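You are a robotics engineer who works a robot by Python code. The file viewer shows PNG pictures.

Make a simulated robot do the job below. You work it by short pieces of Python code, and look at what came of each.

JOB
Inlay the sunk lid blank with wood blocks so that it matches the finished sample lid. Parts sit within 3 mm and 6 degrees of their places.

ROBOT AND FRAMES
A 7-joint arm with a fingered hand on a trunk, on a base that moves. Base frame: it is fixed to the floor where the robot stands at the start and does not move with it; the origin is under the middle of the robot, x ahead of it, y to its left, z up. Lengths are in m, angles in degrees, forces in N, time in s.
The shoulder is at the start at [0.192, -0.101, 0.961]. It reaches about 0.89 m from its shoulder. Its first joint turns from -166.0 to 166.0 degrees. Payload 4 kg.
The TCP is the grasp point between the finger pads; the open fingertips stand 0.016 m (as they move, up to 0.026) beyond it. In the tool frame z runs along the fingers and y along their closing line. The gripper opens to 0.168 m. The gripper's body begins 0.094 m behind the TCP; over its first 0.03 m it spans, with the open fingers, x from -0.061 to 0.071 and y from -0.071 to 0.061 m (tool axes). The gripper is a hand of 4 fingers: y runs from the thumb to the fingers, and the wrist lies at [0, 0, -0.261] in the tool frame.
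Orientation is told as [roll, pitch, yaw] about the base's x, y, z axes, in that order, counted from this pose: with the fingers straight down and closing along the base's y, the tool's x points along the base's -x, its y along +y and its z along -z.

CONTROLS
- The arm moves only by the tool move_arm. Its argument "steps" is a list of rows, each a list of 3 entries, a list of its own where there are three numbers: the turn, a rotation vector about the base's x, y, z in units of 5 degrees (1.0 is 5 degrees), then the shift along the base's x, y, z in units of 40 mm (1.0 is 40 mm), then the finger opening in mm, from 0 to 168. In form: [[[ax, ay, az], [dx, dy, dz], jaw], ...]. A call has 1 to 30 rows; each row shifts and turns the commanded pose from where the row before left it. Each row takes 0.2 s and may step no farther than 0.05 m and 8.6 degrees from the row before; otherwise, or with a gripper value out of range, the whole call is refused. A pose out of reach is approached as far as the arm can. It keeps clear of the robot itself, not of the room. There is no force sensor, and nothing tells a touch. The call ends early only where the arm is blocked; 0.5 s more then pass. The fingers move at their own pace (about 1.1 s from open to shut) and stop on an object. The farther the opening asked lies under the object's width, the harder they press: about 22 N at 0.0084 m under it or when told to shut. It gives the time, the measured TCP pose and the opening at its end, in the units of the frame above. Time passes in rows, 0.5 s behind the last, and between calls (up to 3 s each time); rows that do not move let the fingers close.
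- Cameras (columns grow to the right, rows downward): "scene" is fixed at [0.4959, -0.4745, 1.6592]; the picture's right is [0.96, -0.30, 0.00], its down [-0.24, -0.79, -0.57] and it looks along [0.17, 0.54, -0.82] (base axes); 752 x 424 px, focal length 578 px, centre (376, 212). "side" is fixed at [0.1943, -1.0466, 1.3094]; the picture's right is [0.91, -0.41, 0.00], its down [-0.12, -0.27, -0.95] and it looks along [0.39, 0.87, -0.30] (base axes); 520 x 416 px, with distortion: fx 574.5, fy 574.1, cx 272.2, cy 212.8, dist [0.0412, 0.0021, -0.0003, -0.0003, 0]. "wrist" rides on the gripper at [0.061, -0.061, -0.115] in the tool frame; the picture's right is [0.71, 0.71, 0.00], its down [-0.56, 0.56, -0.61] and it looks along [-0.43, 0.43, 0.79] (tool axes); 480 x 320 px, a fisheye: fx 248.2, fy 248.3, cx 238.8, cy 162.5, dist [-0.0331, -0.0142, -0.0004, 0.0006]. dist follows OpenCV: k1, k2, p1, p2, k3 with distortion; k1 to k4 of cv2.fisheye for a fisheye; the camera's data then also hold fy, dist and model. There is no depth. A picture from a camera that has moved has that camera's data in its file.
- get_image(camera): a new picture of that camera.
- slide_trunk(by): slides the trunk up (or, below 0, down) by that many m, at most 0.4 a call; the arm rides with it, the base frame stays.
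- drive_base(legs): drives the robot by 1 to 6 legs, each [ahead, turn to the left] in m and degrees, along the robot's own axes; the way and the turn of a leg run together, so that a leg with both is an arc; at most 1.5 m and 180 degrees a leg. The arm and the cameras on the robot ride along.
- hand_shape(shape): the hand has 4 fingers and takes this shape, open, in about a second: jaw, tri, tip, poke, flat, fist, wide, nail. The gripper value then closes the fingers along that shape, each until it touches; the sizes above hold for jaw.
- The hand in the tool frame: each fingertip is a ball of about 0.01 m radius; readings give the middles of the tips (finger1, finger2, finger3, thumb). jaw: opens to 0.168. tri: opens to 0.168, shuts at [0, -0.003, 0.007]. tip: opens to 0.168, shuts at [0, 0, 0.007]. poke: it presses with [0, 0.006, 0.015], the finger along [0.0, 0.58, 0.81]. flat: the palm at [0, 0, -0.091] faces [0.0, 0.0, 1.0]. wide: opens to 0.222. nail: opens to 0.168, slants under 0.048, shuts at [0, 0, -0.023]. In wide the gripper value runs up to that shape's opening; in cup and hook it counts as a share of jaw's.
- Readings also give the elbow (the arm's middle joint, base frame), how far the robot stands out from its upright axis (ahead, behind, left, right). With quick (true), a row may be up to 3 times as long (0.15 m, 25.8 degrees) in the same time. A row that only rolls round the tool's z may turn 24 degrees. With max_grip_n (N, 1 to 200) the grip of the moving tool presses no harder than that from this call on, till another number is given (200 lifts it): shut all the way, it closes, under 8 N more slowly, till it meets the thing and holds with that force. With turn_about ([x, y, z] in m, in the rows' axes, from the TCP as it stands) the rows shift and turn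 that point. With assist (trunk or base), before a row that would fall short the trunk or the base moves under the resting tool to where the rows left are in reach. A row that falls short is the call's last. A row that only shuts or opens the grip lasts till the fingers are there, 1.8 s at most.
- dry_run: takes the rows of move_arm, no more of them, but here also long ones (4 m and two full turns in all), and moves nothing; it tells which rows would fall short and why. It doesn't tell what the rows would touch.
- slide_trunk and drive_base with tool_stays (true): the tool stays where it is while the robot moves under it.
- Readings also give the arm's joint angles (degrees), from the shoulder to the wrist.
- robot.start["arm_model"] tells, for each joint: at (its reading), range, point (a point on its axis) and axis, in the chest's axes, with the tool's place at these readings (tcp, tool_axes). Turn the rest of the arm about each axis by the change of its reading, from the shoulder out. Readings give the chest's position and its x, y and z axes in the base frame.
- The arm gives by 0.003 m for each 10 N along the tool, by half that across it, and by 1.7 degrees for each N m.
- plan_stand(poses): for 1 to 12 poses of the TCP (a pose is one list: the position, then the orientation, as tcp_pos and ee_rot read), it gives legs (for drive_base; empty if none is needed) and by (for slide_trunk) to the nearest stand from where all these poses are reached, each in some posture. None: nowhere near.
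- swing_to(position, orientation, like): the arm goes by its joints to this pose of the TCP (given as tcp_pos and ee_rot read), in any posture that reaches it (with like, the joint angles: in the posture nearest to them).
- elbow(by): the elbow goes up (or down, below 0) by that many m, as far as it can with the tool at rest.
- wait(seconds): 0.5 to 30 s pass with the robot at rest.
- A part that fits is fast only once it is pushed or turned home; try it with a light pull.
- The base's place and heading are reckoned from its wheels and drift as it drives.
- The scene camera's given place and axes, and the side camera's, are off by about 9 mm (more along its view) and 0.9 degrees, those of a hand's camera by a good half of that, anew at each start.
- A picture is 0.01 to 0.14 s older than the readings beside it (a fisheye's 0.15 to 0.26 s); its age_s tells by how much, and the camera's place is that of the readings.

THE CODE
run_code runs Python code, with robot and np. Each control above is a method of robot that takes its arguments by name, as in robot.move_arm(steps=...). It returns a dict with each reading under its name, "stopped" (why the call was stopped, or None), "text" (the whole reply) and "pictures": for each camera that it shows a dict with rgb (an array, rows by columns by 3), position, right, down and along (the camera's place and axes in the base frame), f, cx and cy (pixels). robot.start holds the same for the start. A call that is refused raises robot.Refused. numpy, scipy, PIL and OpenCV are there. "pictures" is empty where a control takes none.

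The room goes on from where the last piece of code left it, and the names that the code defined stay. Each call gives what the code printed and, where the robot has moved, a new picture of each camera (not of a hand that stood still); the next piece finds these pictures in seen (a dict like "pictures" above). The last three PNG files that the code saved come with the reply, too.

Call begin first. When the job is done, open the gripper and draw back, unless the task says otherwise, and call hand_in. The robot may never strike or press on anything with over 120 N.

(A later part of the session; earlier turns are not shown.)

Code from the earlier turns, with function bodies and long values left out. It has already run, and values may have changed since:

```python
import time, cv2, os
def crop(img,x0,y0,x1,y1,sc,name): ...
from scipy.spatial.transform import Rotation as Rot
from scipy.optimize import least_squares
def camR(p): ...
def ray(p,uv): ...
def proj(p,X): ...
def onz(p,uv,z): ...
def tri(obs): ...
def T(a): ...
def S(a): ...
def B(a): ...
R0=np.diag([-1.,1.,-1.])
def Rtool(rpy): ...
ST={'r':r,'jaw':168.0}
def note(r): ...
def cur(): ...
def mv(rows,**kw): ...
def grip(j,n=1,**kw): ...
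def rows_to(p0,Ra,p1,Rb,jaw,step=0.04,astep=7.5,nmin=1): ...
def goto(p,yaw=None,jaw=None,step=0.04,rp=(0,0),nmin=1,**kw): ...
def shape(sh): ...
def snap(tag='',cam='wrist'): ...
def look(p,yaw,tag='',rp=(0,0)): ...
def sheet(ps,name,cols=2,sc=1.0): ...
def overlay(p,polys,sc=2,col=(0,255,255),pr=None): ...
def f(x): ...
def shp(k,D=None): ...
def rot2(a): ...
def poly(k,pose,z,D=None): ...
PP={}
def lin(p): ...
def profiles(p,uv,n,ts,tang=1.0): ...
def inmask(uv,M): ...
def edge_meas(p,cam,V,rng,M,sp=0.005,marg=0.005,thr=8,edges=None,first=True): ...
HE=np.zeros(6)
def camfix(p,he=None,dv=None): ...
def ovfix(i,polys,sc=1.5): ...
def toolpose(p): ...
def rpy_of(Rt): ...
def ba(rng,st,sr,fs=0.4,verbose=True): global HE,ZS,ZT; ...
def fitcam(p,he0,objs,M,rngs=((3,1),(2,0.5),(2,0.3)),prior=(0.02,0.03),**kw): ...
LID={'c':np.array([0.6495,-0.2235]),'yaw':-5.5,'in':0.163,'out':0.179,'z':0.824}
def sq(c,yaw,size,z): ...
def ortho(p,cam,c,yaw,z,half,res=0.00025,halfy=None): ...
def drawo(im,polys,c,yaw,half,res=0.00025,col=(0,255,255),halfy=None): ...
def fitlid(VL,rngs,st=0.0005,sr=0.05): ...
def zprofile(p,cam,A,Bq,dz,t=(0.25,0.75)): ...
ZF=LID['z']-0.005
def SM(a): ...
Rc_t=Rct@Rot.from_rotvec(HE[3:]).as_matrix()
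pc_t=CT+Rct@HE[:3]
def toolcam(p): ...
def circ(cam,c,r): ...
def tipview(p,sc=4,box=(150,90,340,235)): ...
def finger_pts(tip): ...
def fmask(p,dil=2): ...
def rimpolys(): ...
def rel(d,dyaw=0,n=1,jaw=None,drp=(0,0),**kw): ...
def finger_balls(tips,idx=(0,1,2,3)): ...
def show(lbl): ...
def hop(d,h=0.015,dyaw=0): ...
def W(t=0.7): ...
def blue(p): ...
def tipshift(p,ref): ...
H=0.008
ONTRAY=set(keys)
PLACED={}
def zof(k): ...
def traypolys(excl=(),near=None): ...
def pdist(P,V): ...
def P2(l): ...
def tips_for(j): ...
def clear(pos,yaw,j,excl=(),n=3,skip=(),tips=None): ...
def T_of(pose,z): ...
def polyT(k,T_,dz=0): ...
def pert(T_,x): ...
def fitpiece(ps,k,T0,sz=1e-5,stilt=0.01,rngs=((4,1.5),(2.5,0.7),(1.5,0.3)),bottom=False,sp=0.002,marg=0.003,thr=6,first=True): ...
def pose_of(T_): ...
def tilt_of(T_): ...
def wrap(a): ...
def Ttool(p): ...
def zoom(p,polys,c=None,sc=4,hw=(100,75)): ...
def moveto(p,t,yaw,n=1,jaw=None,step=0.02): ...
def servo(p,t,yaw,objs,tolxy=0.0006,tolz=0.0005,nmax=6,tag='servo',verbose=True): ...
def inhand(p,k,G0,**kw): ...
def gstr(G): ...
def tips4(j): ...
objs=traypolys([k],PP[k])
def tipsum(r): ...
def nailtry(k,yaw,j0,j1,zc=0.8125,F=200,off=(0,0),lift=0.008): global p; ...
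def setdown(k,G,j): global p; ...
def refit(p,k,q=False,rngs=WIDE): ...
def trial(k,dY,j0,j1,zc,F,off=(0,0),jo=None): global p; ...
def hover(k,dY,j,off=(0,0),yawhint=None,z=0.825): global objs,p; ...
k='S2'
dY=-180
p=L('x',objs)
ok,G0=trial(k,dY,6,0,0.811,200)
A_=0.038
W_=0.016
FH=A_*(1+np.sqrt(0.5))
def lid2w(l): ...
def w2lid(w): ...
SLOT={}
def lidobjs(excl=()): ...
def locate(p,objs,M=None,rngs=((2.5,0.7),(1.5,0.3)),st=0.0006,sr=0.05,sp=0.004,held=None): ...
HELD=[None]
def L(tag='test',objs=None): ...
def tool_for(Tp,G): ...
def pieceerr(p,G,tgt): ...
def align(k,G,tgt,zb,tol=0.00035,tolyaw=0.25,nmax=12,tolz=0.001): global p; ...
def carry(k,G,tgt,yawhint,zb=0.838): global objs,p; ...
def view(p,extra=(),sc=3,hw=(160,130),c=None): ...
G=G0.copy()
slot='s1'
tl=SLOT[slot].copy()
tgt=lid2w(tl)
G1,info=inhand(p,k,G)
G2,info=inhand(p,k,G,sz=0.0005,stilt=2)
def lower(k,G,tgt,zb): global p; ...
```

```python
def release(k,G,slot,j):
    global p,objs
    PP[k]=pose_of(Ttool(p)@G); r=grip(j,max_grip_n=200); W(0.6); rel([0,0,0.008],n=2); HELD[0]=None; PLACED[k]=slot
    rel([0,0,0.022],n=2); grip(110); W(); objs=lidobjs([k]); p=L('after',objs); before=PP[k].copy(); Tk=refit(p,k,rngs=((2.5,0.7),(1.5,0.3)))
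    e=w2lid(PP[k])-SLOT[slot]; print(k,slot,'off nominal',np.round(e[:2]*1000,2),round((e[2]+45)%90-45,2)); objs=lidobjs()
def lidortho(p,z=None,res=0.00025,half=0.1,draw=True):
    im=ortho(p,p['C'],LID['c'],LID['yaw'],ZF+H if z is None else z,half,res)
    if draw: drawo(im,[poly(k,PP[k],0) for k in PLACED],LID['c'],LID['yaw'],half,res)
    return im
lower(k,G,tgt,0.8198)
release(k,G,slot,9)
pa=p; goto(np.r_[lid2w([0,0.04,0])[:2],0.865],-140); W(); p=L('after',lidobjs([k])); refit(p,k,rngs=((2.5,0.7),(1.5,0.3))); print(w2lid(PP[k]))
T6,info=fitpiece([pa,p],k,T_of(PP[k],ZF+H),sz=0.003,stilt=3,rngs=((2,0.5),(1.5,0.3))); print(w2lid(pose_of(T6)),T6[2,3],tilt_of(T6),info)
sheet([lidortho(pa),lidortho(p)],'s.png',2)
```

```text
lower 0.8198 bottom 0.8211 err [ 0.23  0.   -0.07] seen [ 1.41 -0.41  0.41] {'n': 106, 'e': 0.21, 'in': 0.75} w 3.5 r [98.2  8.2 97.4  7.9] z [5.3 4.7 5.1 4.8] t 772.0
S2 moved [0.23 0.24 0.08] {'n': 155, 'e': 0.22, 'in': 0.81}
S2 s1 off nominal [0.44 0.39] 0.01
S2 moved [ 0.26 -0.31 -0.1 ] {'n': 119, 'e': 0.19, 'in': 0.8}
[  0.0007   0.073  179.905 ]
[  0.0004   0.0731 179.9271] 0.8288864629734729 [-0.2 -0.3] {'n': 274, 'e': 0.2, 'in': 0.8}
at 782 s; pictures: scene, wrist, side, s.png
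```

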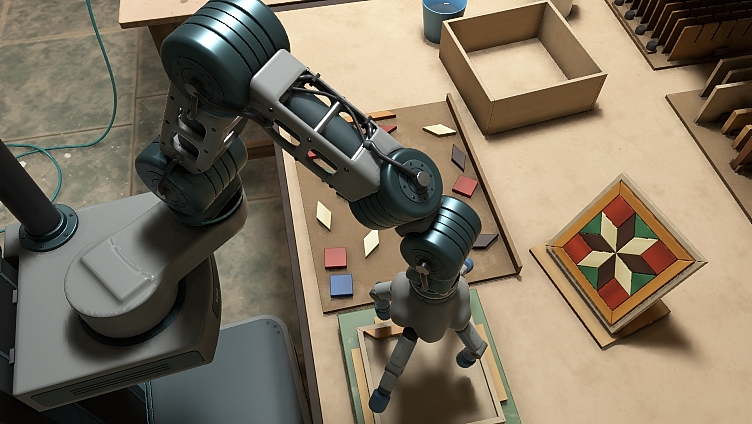

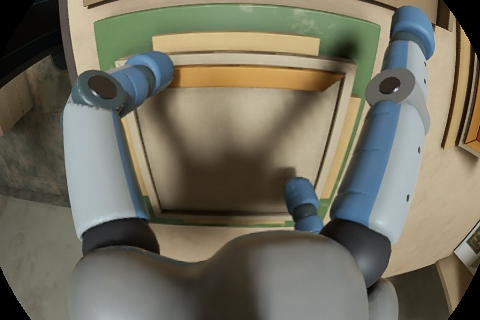

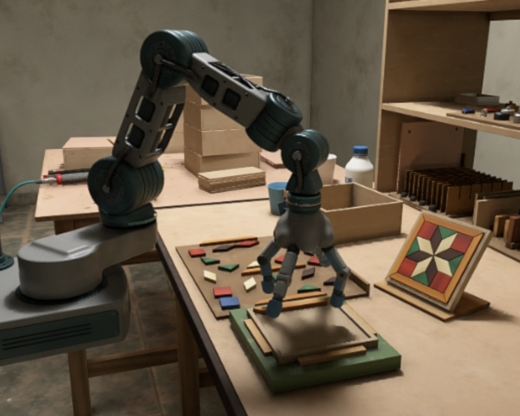

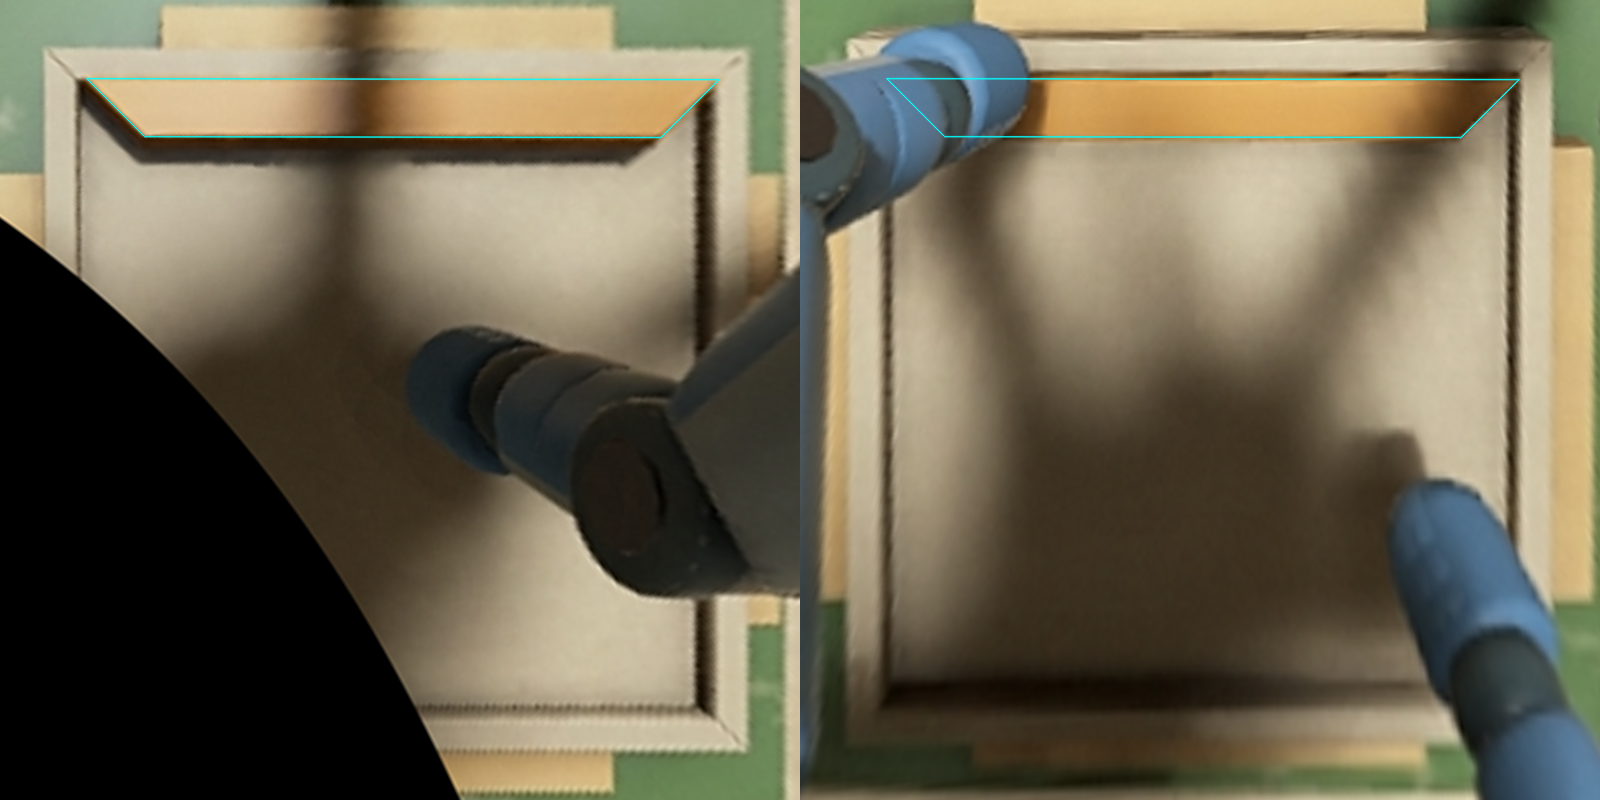

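```python
ZF=0.8209; PP['S2']=pose_of(T6)
WID={'S':15.2,'R':37.2,'C':26.3,'D':26.3}
def tips_sag(w,full=True):
    s_=[0.0975,0,0.0052] if full else [0.112,0,-0.003]
    return [s_,[0,w/2000,0.006],[-s_[0],0,s_[2]],[0,-w/2000,0.006]]
def azim(xy):
    # arm plane azimuth for the present first-joint angle, roughly
    return -np.degrees(np.arctan2(xy[1]-0.12,xy[0]-0.36))
def yawplan(k,dYs,tgts,off=(0,0)):
    out=[]
    for dY in dYs:
        for tg in tgts:
            for n0 in (-2,-1,0,1):
                y0=PP[k][2]+dY+360*n0; y1=y0+wrap(tg[2]-PP[k][2])
                m=min(172-abs(-y0-azim(PP[k])-90),172-abs(-y1-azim(tg)-90))
                if m>20:
                    c=PP[k][:2]+rot2(PP[k][2])@np.array(off); w=WID.get(k[0],26)
                    cl=min(clear(np.r_[c,0.8125],y0,w-12,[k],1)+clear(np.r_[c,0.8125],y0,0,[k],1,tips=tips_sag(w,k[0]=='S')))
                    out.append((dY,round(y0,1),round(y1,1),round(m),cl,round(tg[2],1)))
    return out
def pick(k,dY,yawhint,off=(0,0),w=None,F=None,tries=3):
    global p,objs
    w=w or WID[k[0]]; j0=max(6,w-13); F=F or (200 if k[0]=='S' else 4)
    HELD[0]=None; hover(k,dY,w+8,off,yawhint)
    for i in range(tries):
        dYu=dY+360*round((ST['yaw']-PP[k][2]-dY)/360)
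        ok,G0=trial(k,dYu,j0,0,0.811,F,off)
        if ok: return G0
        grip(w+8,max_grip_n=200); W(); p=L('x',objs); refit(p,k)
    return None
def place(k,G,slot,tl,yawhint,j=None,zb0=0.8315):
    tgt=lid2w(tl); carry(k,G,tgt,yawhint,zb=0.840)
    G1,info=inhand(p,k,G); print(gstr(G),'|',gstr(G1),info)
    align(k,G,tgt,zb0); return tgt
tl=SLOT['s0'].copy(); tl[0]=0.0731
print(yawplan('S1',(0,180),[lid2w(tl)]))
k='S1'; G=pick(k,180,-184)
if G is not None: sheet([view(p,[polyT(k,Ttool(p)@G)])],'s.png',1)
```

```text
[(180, np.float64(-184.5), np.float64(-95.4), 47, (16.1, 'D1'), np.float64(84.6))]
S1 moved [0.06 0.12 0.11] {'n': 141, 'e': 0.18, 'in': 0.79}
[-71.1, 47.8, 33.8, 95.9, 0.2, 50.3, 117.7]
j0 6 j1 0 zc 0.811 F 200
 down [ 0.1 -0.5 12.1] w 6.7 r [123.8  12.1 124.3  13.9] z [-12.2   6.4 -13.1   6.6] t 800.8
 shut [ 0.7 -0.7 12.8] w 2.2 r [112.5   7.  112.1   9.3] z [-2.8  4.9 -3.4  4.7] t 802.6
 lift [ 0.5 -0.6 12.8] {'n': 106, 'e': 0.15, 'in': 0.76} w 2.7 r [97.8  7.  97.8  9. ] z [5.2 4.9 4.4 4.9] t 805.2 HELD
at 805 s; pictures: scene, wrist, side, s.png
```

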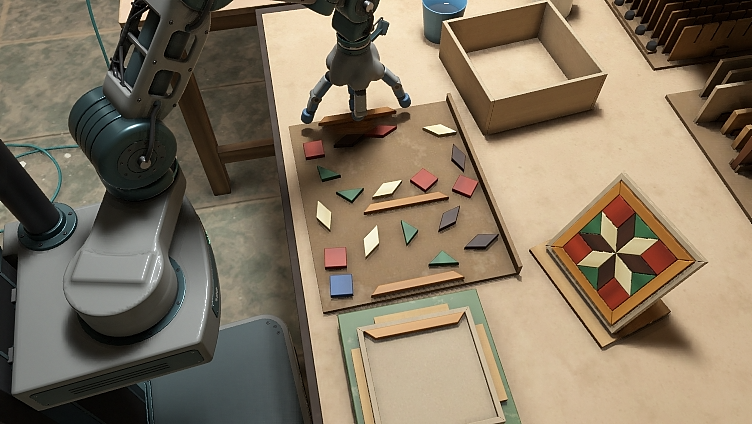

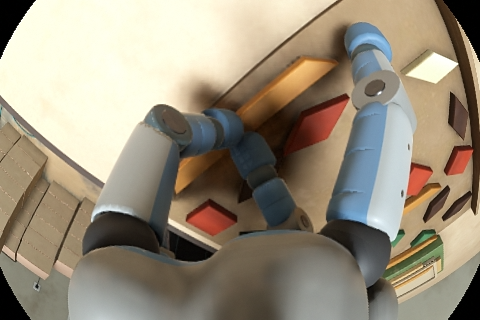

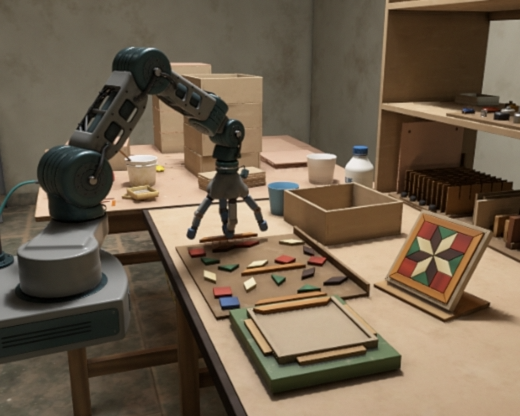

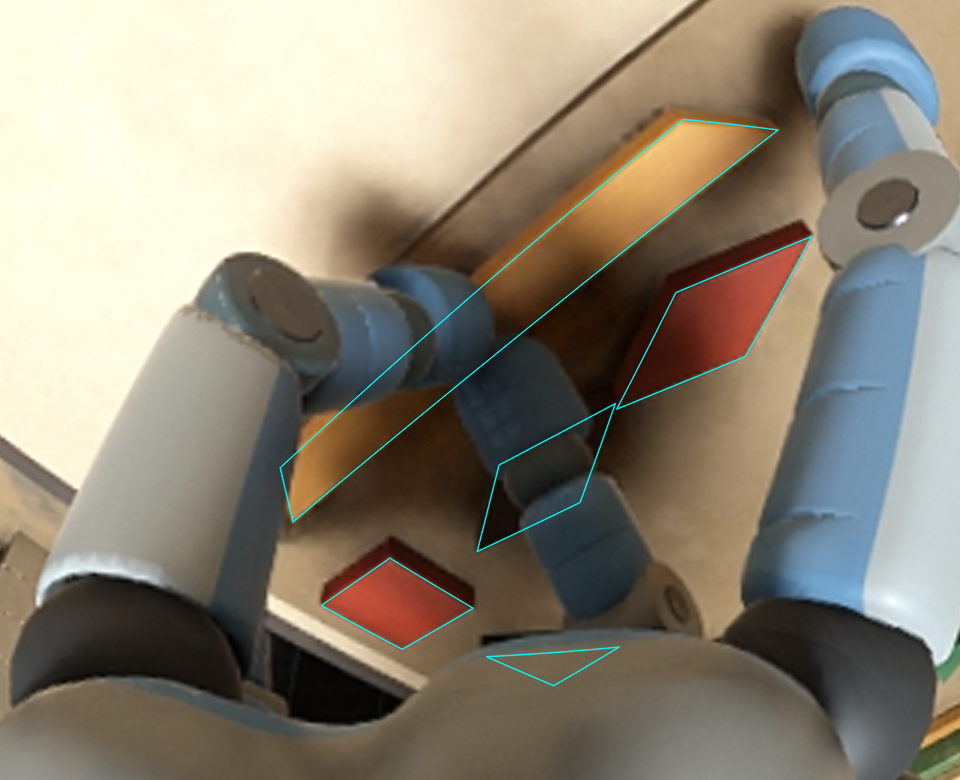

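```python
slot='s0'; tl=SLOT[slot].copy(); tl[:2]=[0.0731,-0.0002]
tgt=place(k,G,slot,tl,-95)
for zb in (0.8275,0.824,0.8203): lower(k,G,tgt,zb)
sheet([view(p,[polyT(k,Ttool(p)@G)])],'s.png',1)
```

```text
w 2.7 r [97.8  7.  97.8  8.5] z [5.2 4.9 4.4 5.1] t 813.6 [-18.7, 61.5, 29.5, 94.8, -0.2, 55.6, -37.1]
[ 0.71 -0.66 12.84] yaw 0.03 tilt [0.1 0.1] | [-0.32 -0.29 12.84] yaw 0.02 tilt [0.1 0.1] {'n': 102, 'e': 0.2, 'in': 0.92}
align 11 [ 0.38 -0.57  0.32] bottom 0.8318 [  0.19   0.05 -95.07] 111 0.23
lower 0.8275 bottom 0.8265 err [ 0.08 -0.53  0.43] seen [ 0.46 -0.7   0.47] {'n': 84, 'e': 0.22, 'in': 0.88} w 2.7 r [97.8  7.  97.8  8.5] z [5.2 4.9 4.4 5.1] t 829.5
lower 0.824 bottom 0.8247 err [-0.53 -0.45  0.36] seen [-0.21 -0.95  0.41] {'n': 73, 'e': 0.23, 'in': 0.85} w 2.7 r [97.8  7.  97.8  8.5] z [5.2 4.9 4.4 5.1] t 830.7
lower 0.8203 bottom 0.8211 err [-0.35  0.25  0.37] seen [-0.08 -0.52 -0.07] {'n': 87, 'e': 0.2, 'in': 0.91} w 2.7 r [97.8  7.  97.8  8.5] z [5.2 4.9 4.4 5.1] t 832.3
at 832 s; pictures: scene, wrist, side, s.png
```

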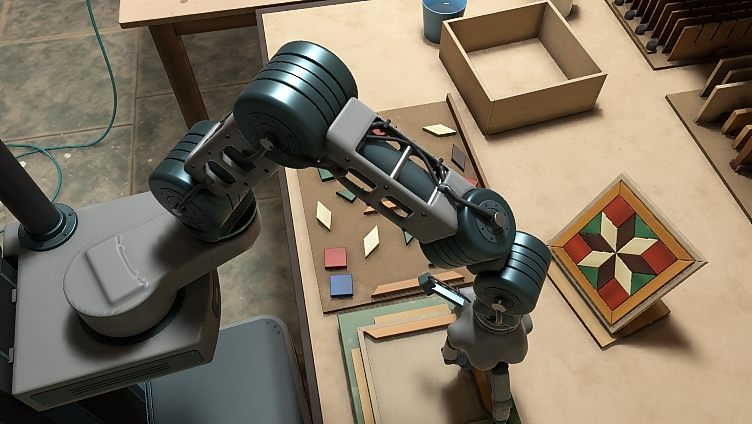

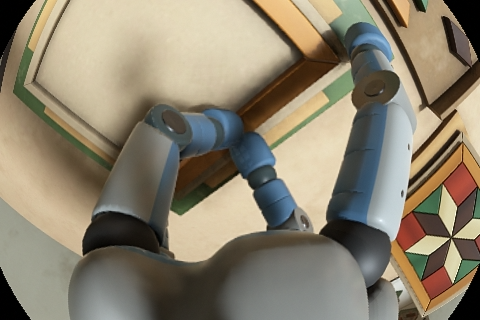

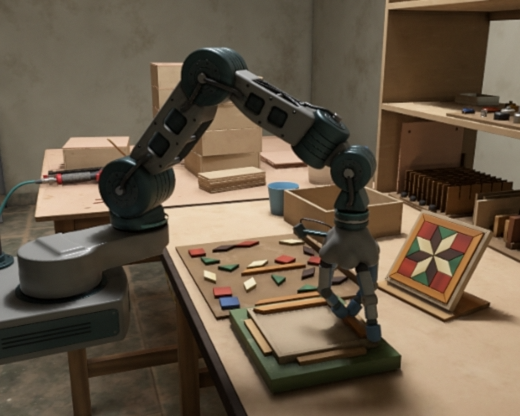

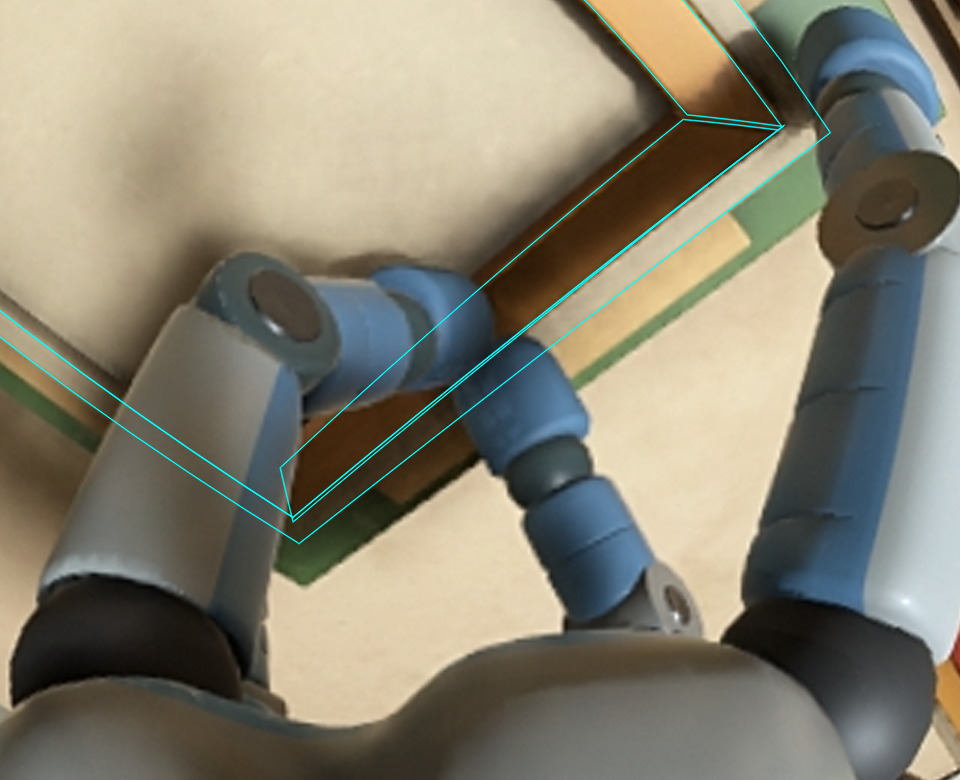

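```python
def seat(k,G,tgt,dl):
    global p
    rel(np.r_[rot2(LID['yaw'])@np.array(dl)/1000,0]); r=W(); p=L('seat',objs); G1,info=inhand(p,k,G)
    print('seat bottom',round((Ttool(p)@G)[2,3]-H,4),'err',pieceerr(p,G,tgt).round(2),'seen',pieceerr(p,G1,tgt).round(2),info,tipsum(r))
def survey(yaws=(-50,-140,-230),z=0.875,which=None,show=True):
    global p,objs
    ps=[]; objs=lidobjs(); t,_=cur(); goto(np.r_[t[:2],max(t[2],0.868)],jaw=168)
    if abs(ST['yaw']-yaws[-1])<abs(ST['yaw']-yaws[0]): yaws=yaws[::-1]
    for y in yaws:
        goto(np.r_[LID['c'],z],y,jaw=168); W(); p=L('survey',objs); ps.append(p)
    for it in range(2):
        for kk in (which or PLACED):
            Tk,info=fitpiece(ps,kk,T_of(PP[kk],ZF+H),rngs=((2,0.5),(1.3,0.3))); PP[kk]=pose_of(Tk)
        if it==0:
            for q in ps: locate(q,lidobjs(),st=0.0008,rngs=((1.5,0.3),))
    for kk in (which or PLACED):
        T6,info=fitpiece(ps,kk,T_of(PP[kk],ZF+H),sz=0.003,stilt=5,rngs=((2,0.5),(1.3,0.3)))
        e=w2lid(PP[kk])-SLOT[PLACED[kk]]; print(kk,PLACED[kk],'off',np.round(e[:2]*1000,2),round((e[2]+45)%90-45,2),'dz',round((T6[2,3]-ZF-H)*1000,1),tilt_of(T6),info)
    objs=lidobjs()
    if show: sheet([lidortho(q,res=0.0003,half=0.093) for q in ps],'s.png',len(ps))
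    return ps
seat(k,G,tgt,(1.0,0))
release(k,G,slot,9)
ps=survey()
```

```text
seat bottom 0.8211 err [-0.13  0.36  0.26] seen [ 0.12 -0.43 -0.12] {'n': 85, 'e': 0.22, 'in': 0.94} w 2.7 r [97.8  7.  97.8  9.7] z [5.2 4.9 4.4 5.2] t 833.4
S1 moved [-0.31  1.01 -0.58] {'n': 97, 'e': 0.18, 'in': 0.72}
S1 s0 off nominal [-0.3   1.14] -0.32
S2 s1 off [-0.62  0.35] -0.01 dz 0.1 [ 0.1 -0.5] {'n': 448, 'e': 0.14, 'in': 0.92}
S1 s0 off [-1.53 -1.34] -0.28 dz 2.3 [-18.3   1.7] {'n': 462, 'e': 0.2, 'in': 0.93}
at 850 s; pictures: scene, wrist, side, s.png
```

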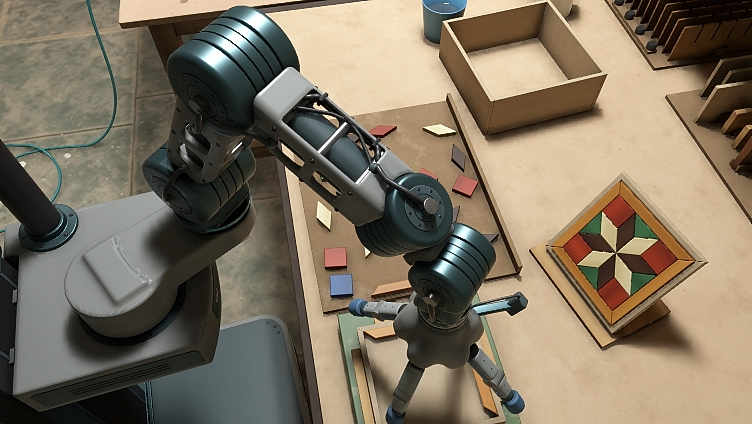

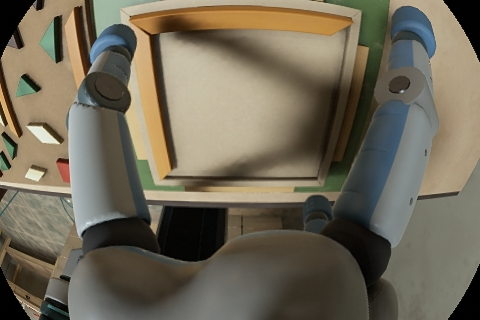

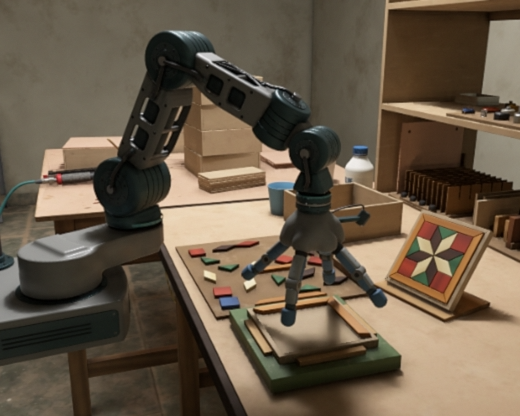

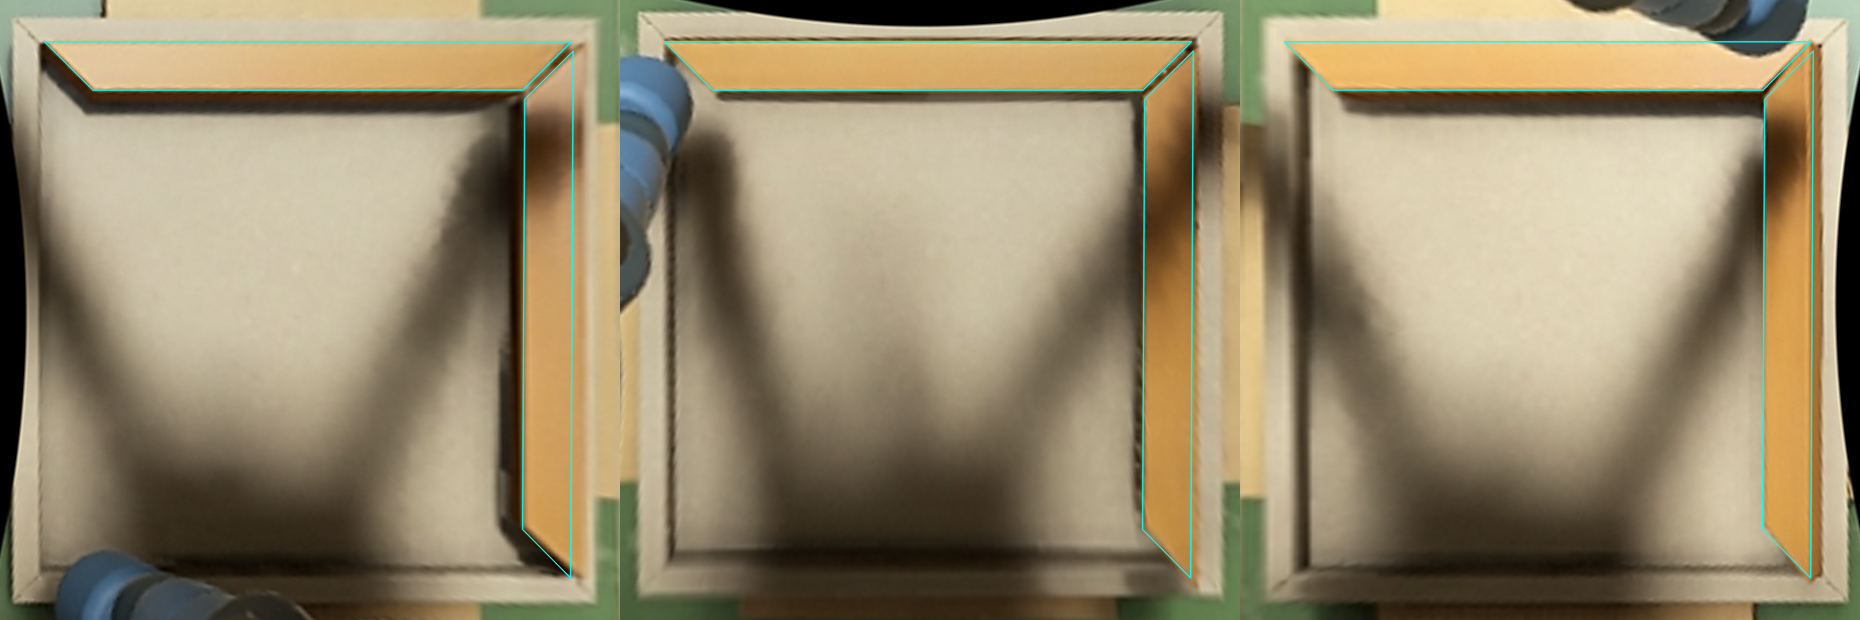

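```python
def lw(x,y,z): return np.r_[lid2w([x/1000,y/1000,0])[:2],z]
def tl_(p): return np.r_[w2lid(np.r_[p['t'][:2],0])[:2]*1000,p['t'][2]].round(4)
def lrel(dx,dy,dz=0,n=1): return rel(np.r_[rot2(LID['yaw'])@[dx/1000,dy/1000],dz/1000],n=n)
k='S1'; objs=lidobjs([k]); yaw=-90+LID['yaw']
goto(lw(68,0,0.87),yaw,jaw=30); goto(lw(68,0,0.852)); r=W(); p=L('x',objs)
p=servo(p,lw(68,0,0.8425),yaw,objs,0.0008,0.0006); print(tipsum(ST['r']))
for x in (64,61.8):
    lrel(x-tl_(p)[0],0,n=2); W(); p=L('x',objs)
    T6,info=fitpiece(p,k,T_of(PP[k],ZF+H),sz=0.001,stilt=10,bottom=True); print(tl_(p),w2lid(pose_of(T6)),T6[2,3],tilt_of(T6),info)
lrel(3,0,0); rel([0,0,0.025],n=2)
ps=survey()
```

```text
servo 2 [-0.38 -0.24  0.12] [  0.26   0.02 -95.24] 149
w 30.8 r [124.   24.  124.1  25.2] z [-12.8   7.9 -13.6   6.2] t 857.4
[64.0051 -0.643   0.8423] [ 0.0708 -0.0005 89.9819] 0.8314931702042289 [-19.4   1. ] {'n': 202, 'e': 0.37, 'in': 0.68}
[63.1906 -0.2676  0.843 ] [ 0.0707 -0.0006 90.2253] 0.831609848362897 [-22.6   1.1] {'n': 206, 'e': 0.23, 'in': 0.74}
S2 s1 off [-0.76  0.39] 0.05 dz 0.1 [-0.1 -0.2] {'n': 445, 'e': 0.15, 'in': 0.93}
S1 s0 off [-1.68 -1.15] -0.12 dz 2.0 [-18.5   1.6] {'n': 461, 'e': 0.21, 'in': 0.92}
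at 872 s; pictures: scene, wrist, side, s.png
```

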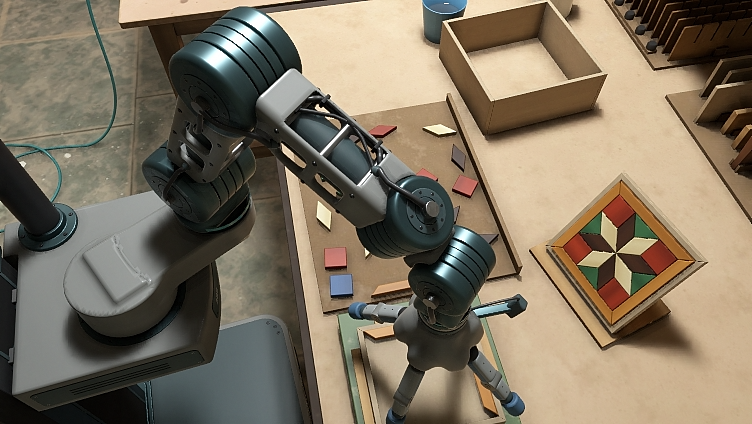

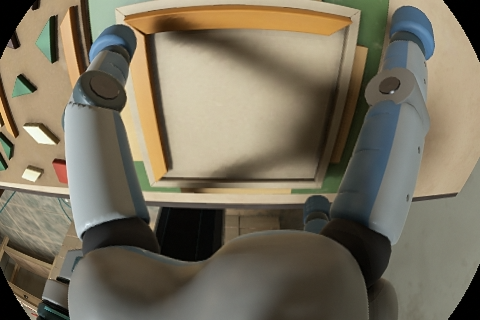

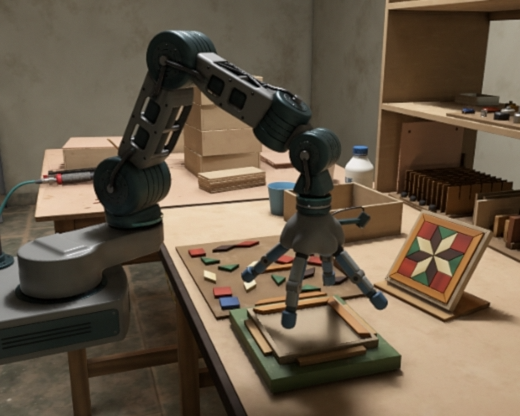

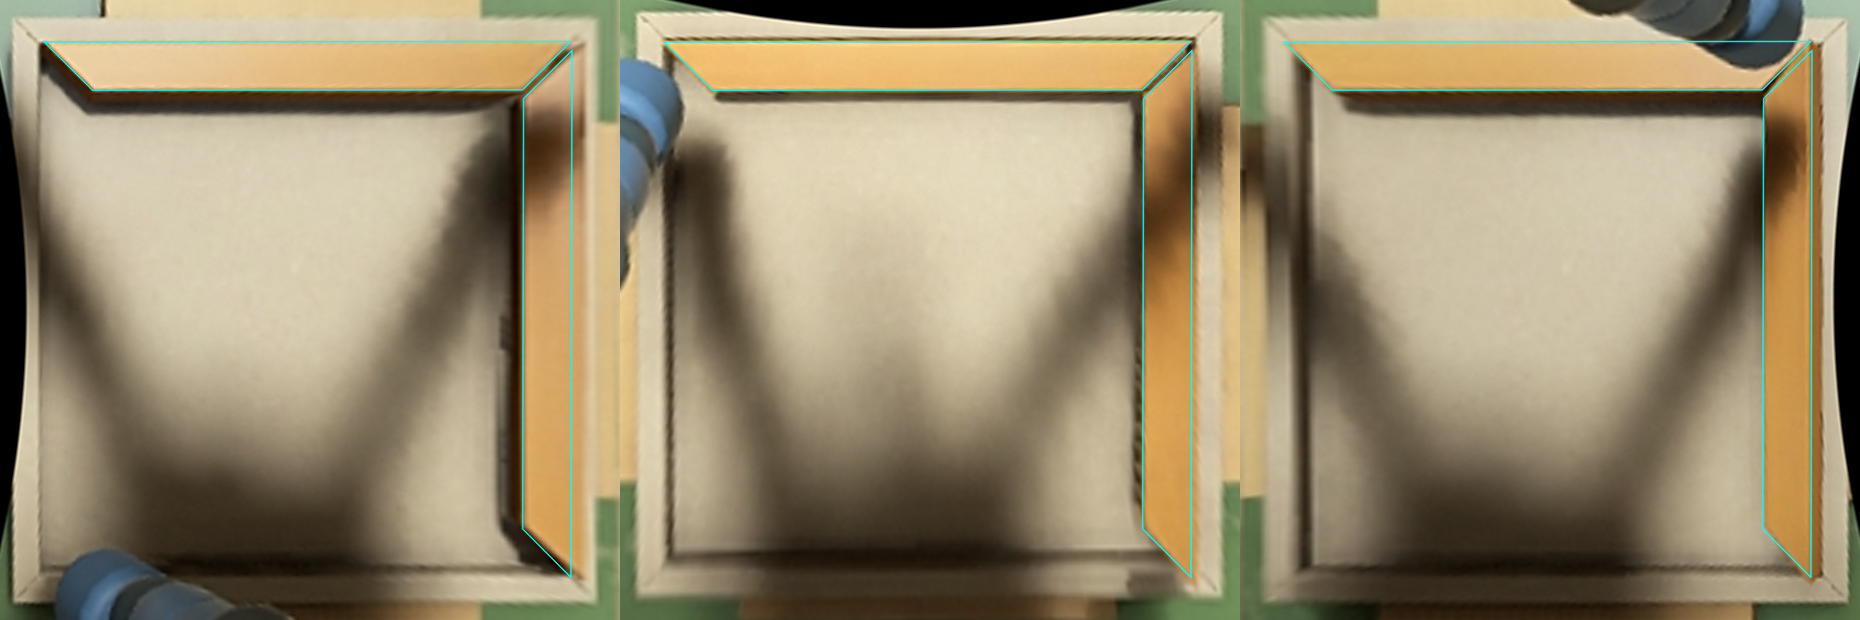

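```python
T6,info=fitpiece(ps,k,T_of(PP[k],ZF+H),sz=0.003,stilt=15,rngs=((3,1),(2,0.5),(1.3,0.3)))
def inl(V): return np.c_[(V[:,:2]-LID['c'])@rot2(LID['yaw'])*1000,(V[:,2]-ZF)*1000].round(1)
print(inl(polyT(k,T6)));print(inl(polyT(k,T6,-H)),info)
ims=[]
for c in (lw(76,-76,0.828),lw(76,76,0.828)):
    for q in ps: ims.append(zoom(q,[polyT(k,T6),sq(LID['c'],LID['yaw'],LID['in'],LID['z'])],c=c,hw=(28,24),sc=10))
sheet(ims,'s.png',3)
```

```text
[[ 77.8  78.5  12.8]
 [ 64.3  63.9   7.8]
 [ 64.7 -65.1   7.3]
 [ 78.3 -79.6  12.1]]
[[ 80.6  78.5   5.3]
 [ 67.   64.    0.3]
 [ 67.4 -65.1  -0.3]
 [ 81.  -79.6   4.6]] {'n': 464, 'e': 0.2, 'in': 0.88}
at 872 s; pictures: s.png
```

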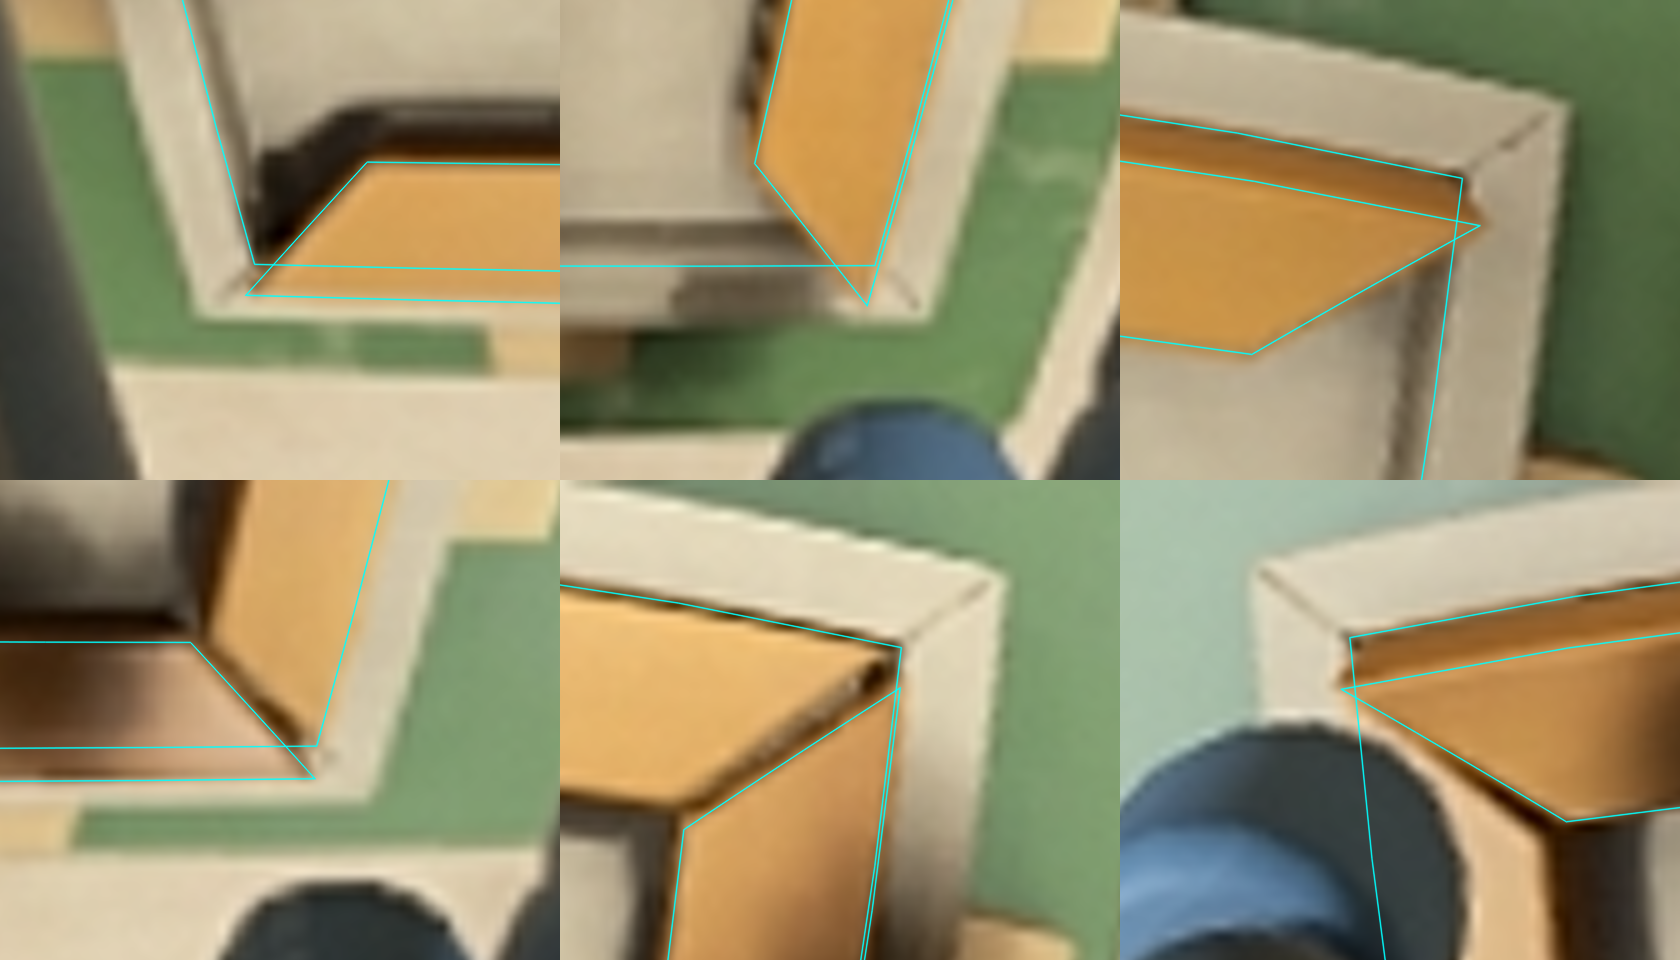

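```python
objs=lidobjs([k])
goto(lw(66,0,0.87),yaw,jaw=30); goto(lw(66,0,0.852)); r=W(); p=L('x',objs)
p=servo(p,lw(66,0,0.8425),yaw,objs,0.001,0.0006)
Tf=T_of(lid2w([0.0725,-0.0005,90]),ZF+H)
for x in (62,60.5,59.5):
    lrel(x-tl_(p)[0],0,n=2); W(); p=L('x',objs)
    Ta,ia=fitpiece(p,k,T6,sz=0.0003,stilt=1,bottom=True); Tb,ib=fitpiece(p,k,Tf,bottom=True); print(tl_(p),w2lid(pose_of(Ta)),ia,w2lid(pose_of(Tb)),ib)
lrel(3,0,0); rel([0,0,0.025],n=2)
PP[k]=pose_of(Tb); ps=survey()
```

```text
servo 4 [ 0.44 -0.85 -0.46] [  0.07   0.1  -95.4 ] 158
[61.9336  0.3427  0.8429] [ 0.0711 -0.0001 89.5499] {'n': 206, 'e': 0.25, 'in': 0.78} [ 0.0736  0.0013 89.6194] {'n': 132, 'e': 0.3, 'in': 0.67}
[60.3677 -0.4416  0.8432] [ 0.0717  0.0004 89.2749] {'n': 158, 'e': 0.25, 'in': 0.83} [ 0.0718 -0.0002 89.4705] {'n': 178, 'e': 0.36, 'in': 0.67}
[59.0149 -0.0392  0.843 ] [ 0.0717  0.0007 89.2999] {'n': 153, 'e': 0.23, 'in': 0.86} [ 0.0718 -0.0002 89.4411] {'n': 182, 'e': 0.33, 'in': 0.7}
S2 s1 off [-0.89  0.37] -0.01 dz 0.0 [ 0.1 -0. ] {'n': 447, 'e': 0.14, 'in': 0.94}
S1 s0 off [-0.87 -0.77] 0.23 dz 0.0 [-1.4 -0. ] {'n': 464, 'e': 0.24, 'in': 0.88}
at 900 s; pictures: scene, wrist, side, s.png
```

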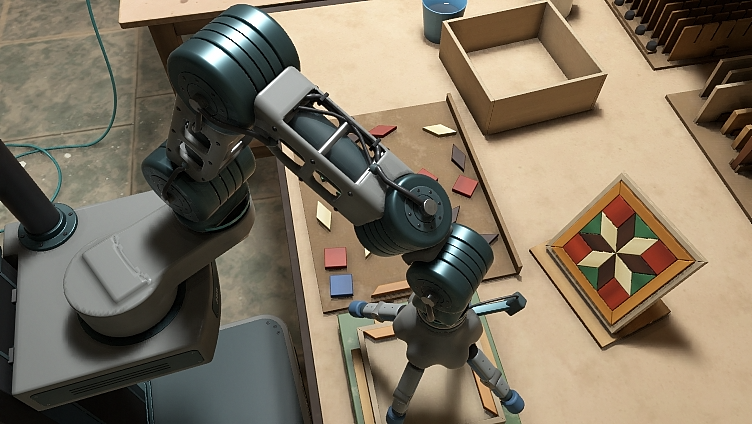

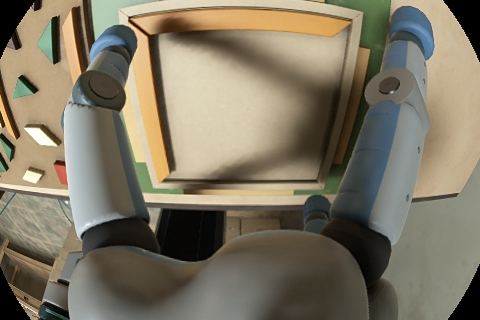

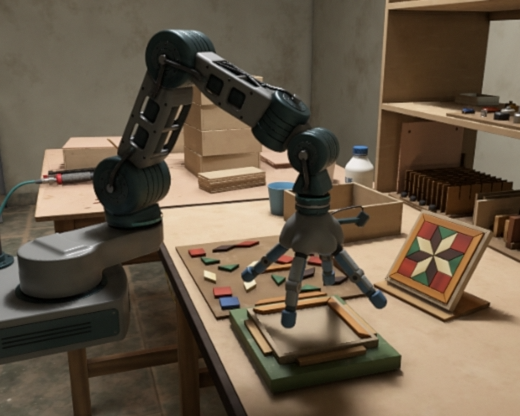

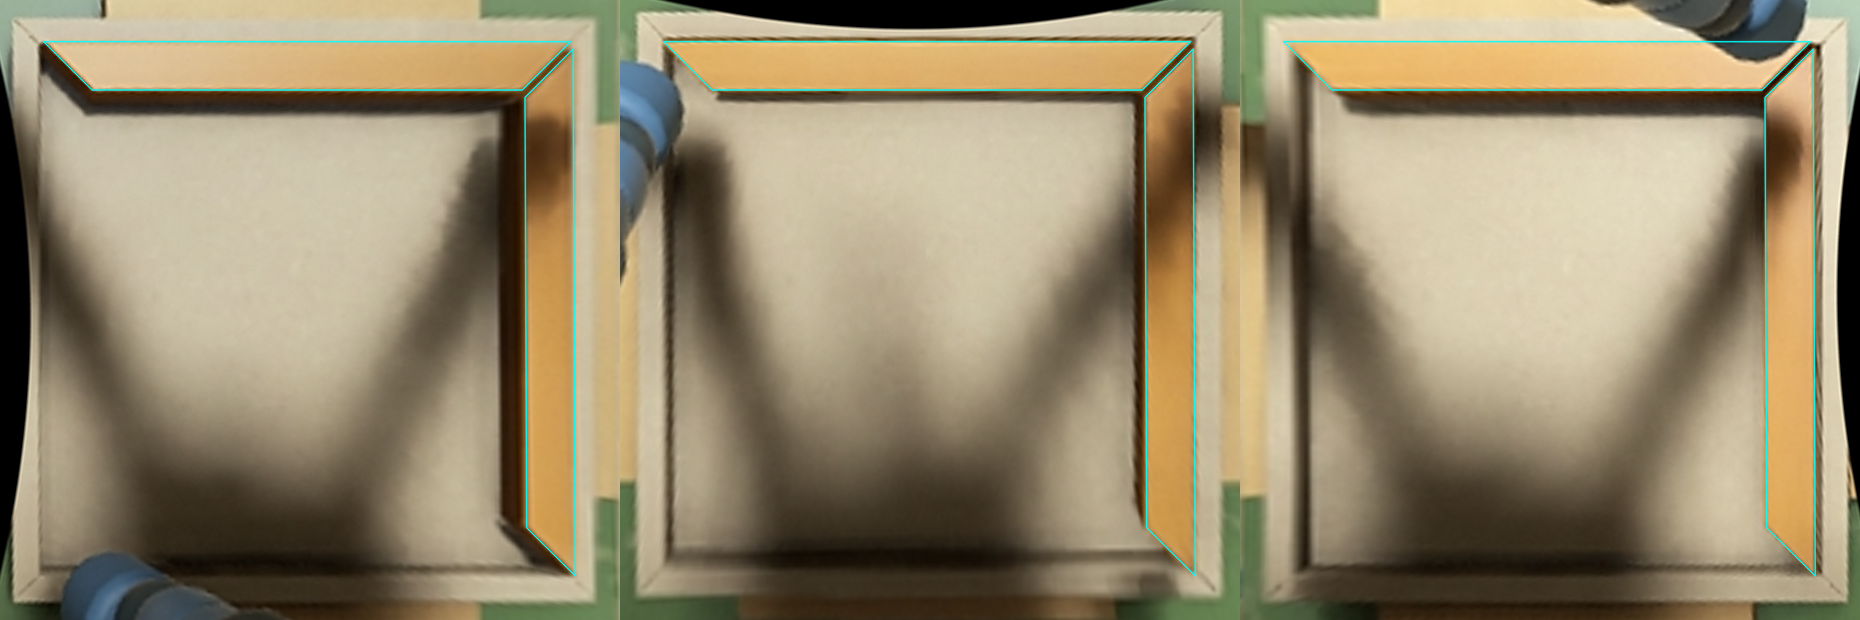

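```python
def perr(k,tl): e=w2lid(PP[k])-tl; return np.r_[e[:2]*1000,(e[2]+45)%90-45]
def drag(k,goal,yaw,at=(0,0),over=0.0015,nmax=5,tol=0.3,extra=(0,0)):
    """poke finger on top of k; goal = wanted shift in mm (lid axes)"""
    global p,objs
    objs=lidobjs([k]); c=w2lid(PP[k])[:2]*1000+at; start=w2lid(PP[k])
    t,_=cur(); goto(np.r_[t[:2],max(0.862,t[2])]); goto(lw(*c,0.862),yaw); goto(lw(*c,0.851)); W(); p=L('x',objs)
    tip=np.array(p['tips'][3]); off=(p['Rt']@tip)[:2]
    p=servo(p,lw(*c,0.849)-np.r_[off,0],yaw,objs,0.001,0.0012,verbose=False)
    rel([0,0,ZF+H+0.0148-over-p['t'][2]],n=2); r=W(); p=L('x',objs); print(' press',tl_(p),tipsum(r))
    for i in range(nmax):
        refit(p,k,True,rngs=((2.5,0.7),(1.5,0.3))); d=(w2lid(PP[k])-start)[:2]*1000; e=np.array(goal)-d; print('  shift',d.round(2),tl_(p))
        if np.linalg.norm(e)<tol or i==nmax-1: break
        lrel(*e); W(); p=L('x',objs)
    rel([0,0,0.006],n=2); rel([0,0,0.012])
r=shape('poke'); r=grip(0,max_grip_n=3); r=W(1.5); print(tipsum(r))
drag('S2',(0.9,0.5),-50)
sheet([view(p,[poly('S2',PP['S2'],ZF+H)])],'s2.png',1)
```

```text
w 0.2 r [21.1 21.  21.2  0.5] z [-25.5 -25.6 -26.5   6.7] t 903.0
 press [-0.5815 72.4743  0.8439] w 0.2 r [21.1 21.  21.2  1.7] z [-25.5 -25.6 -26.5   5.3] t 911.9
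  shift [ 0.47 -0.21] [-0.5815 72.4743  0.8439]
  shift [ 0.71 -0.04] [ 0.3725 73.3147  0.8446]
  shift [ 0.61 -0.28] [ 0.4283 73.4002  0.8447]
  shift [ 0.38 -0.23] [ 0.489  73.7819  0.845 ]
  shift [ 0.33 -0.21] [ 0.5033 73.8285  0.845 ]
at 918 s; pictures: scene, wrist, side, s2.png
```

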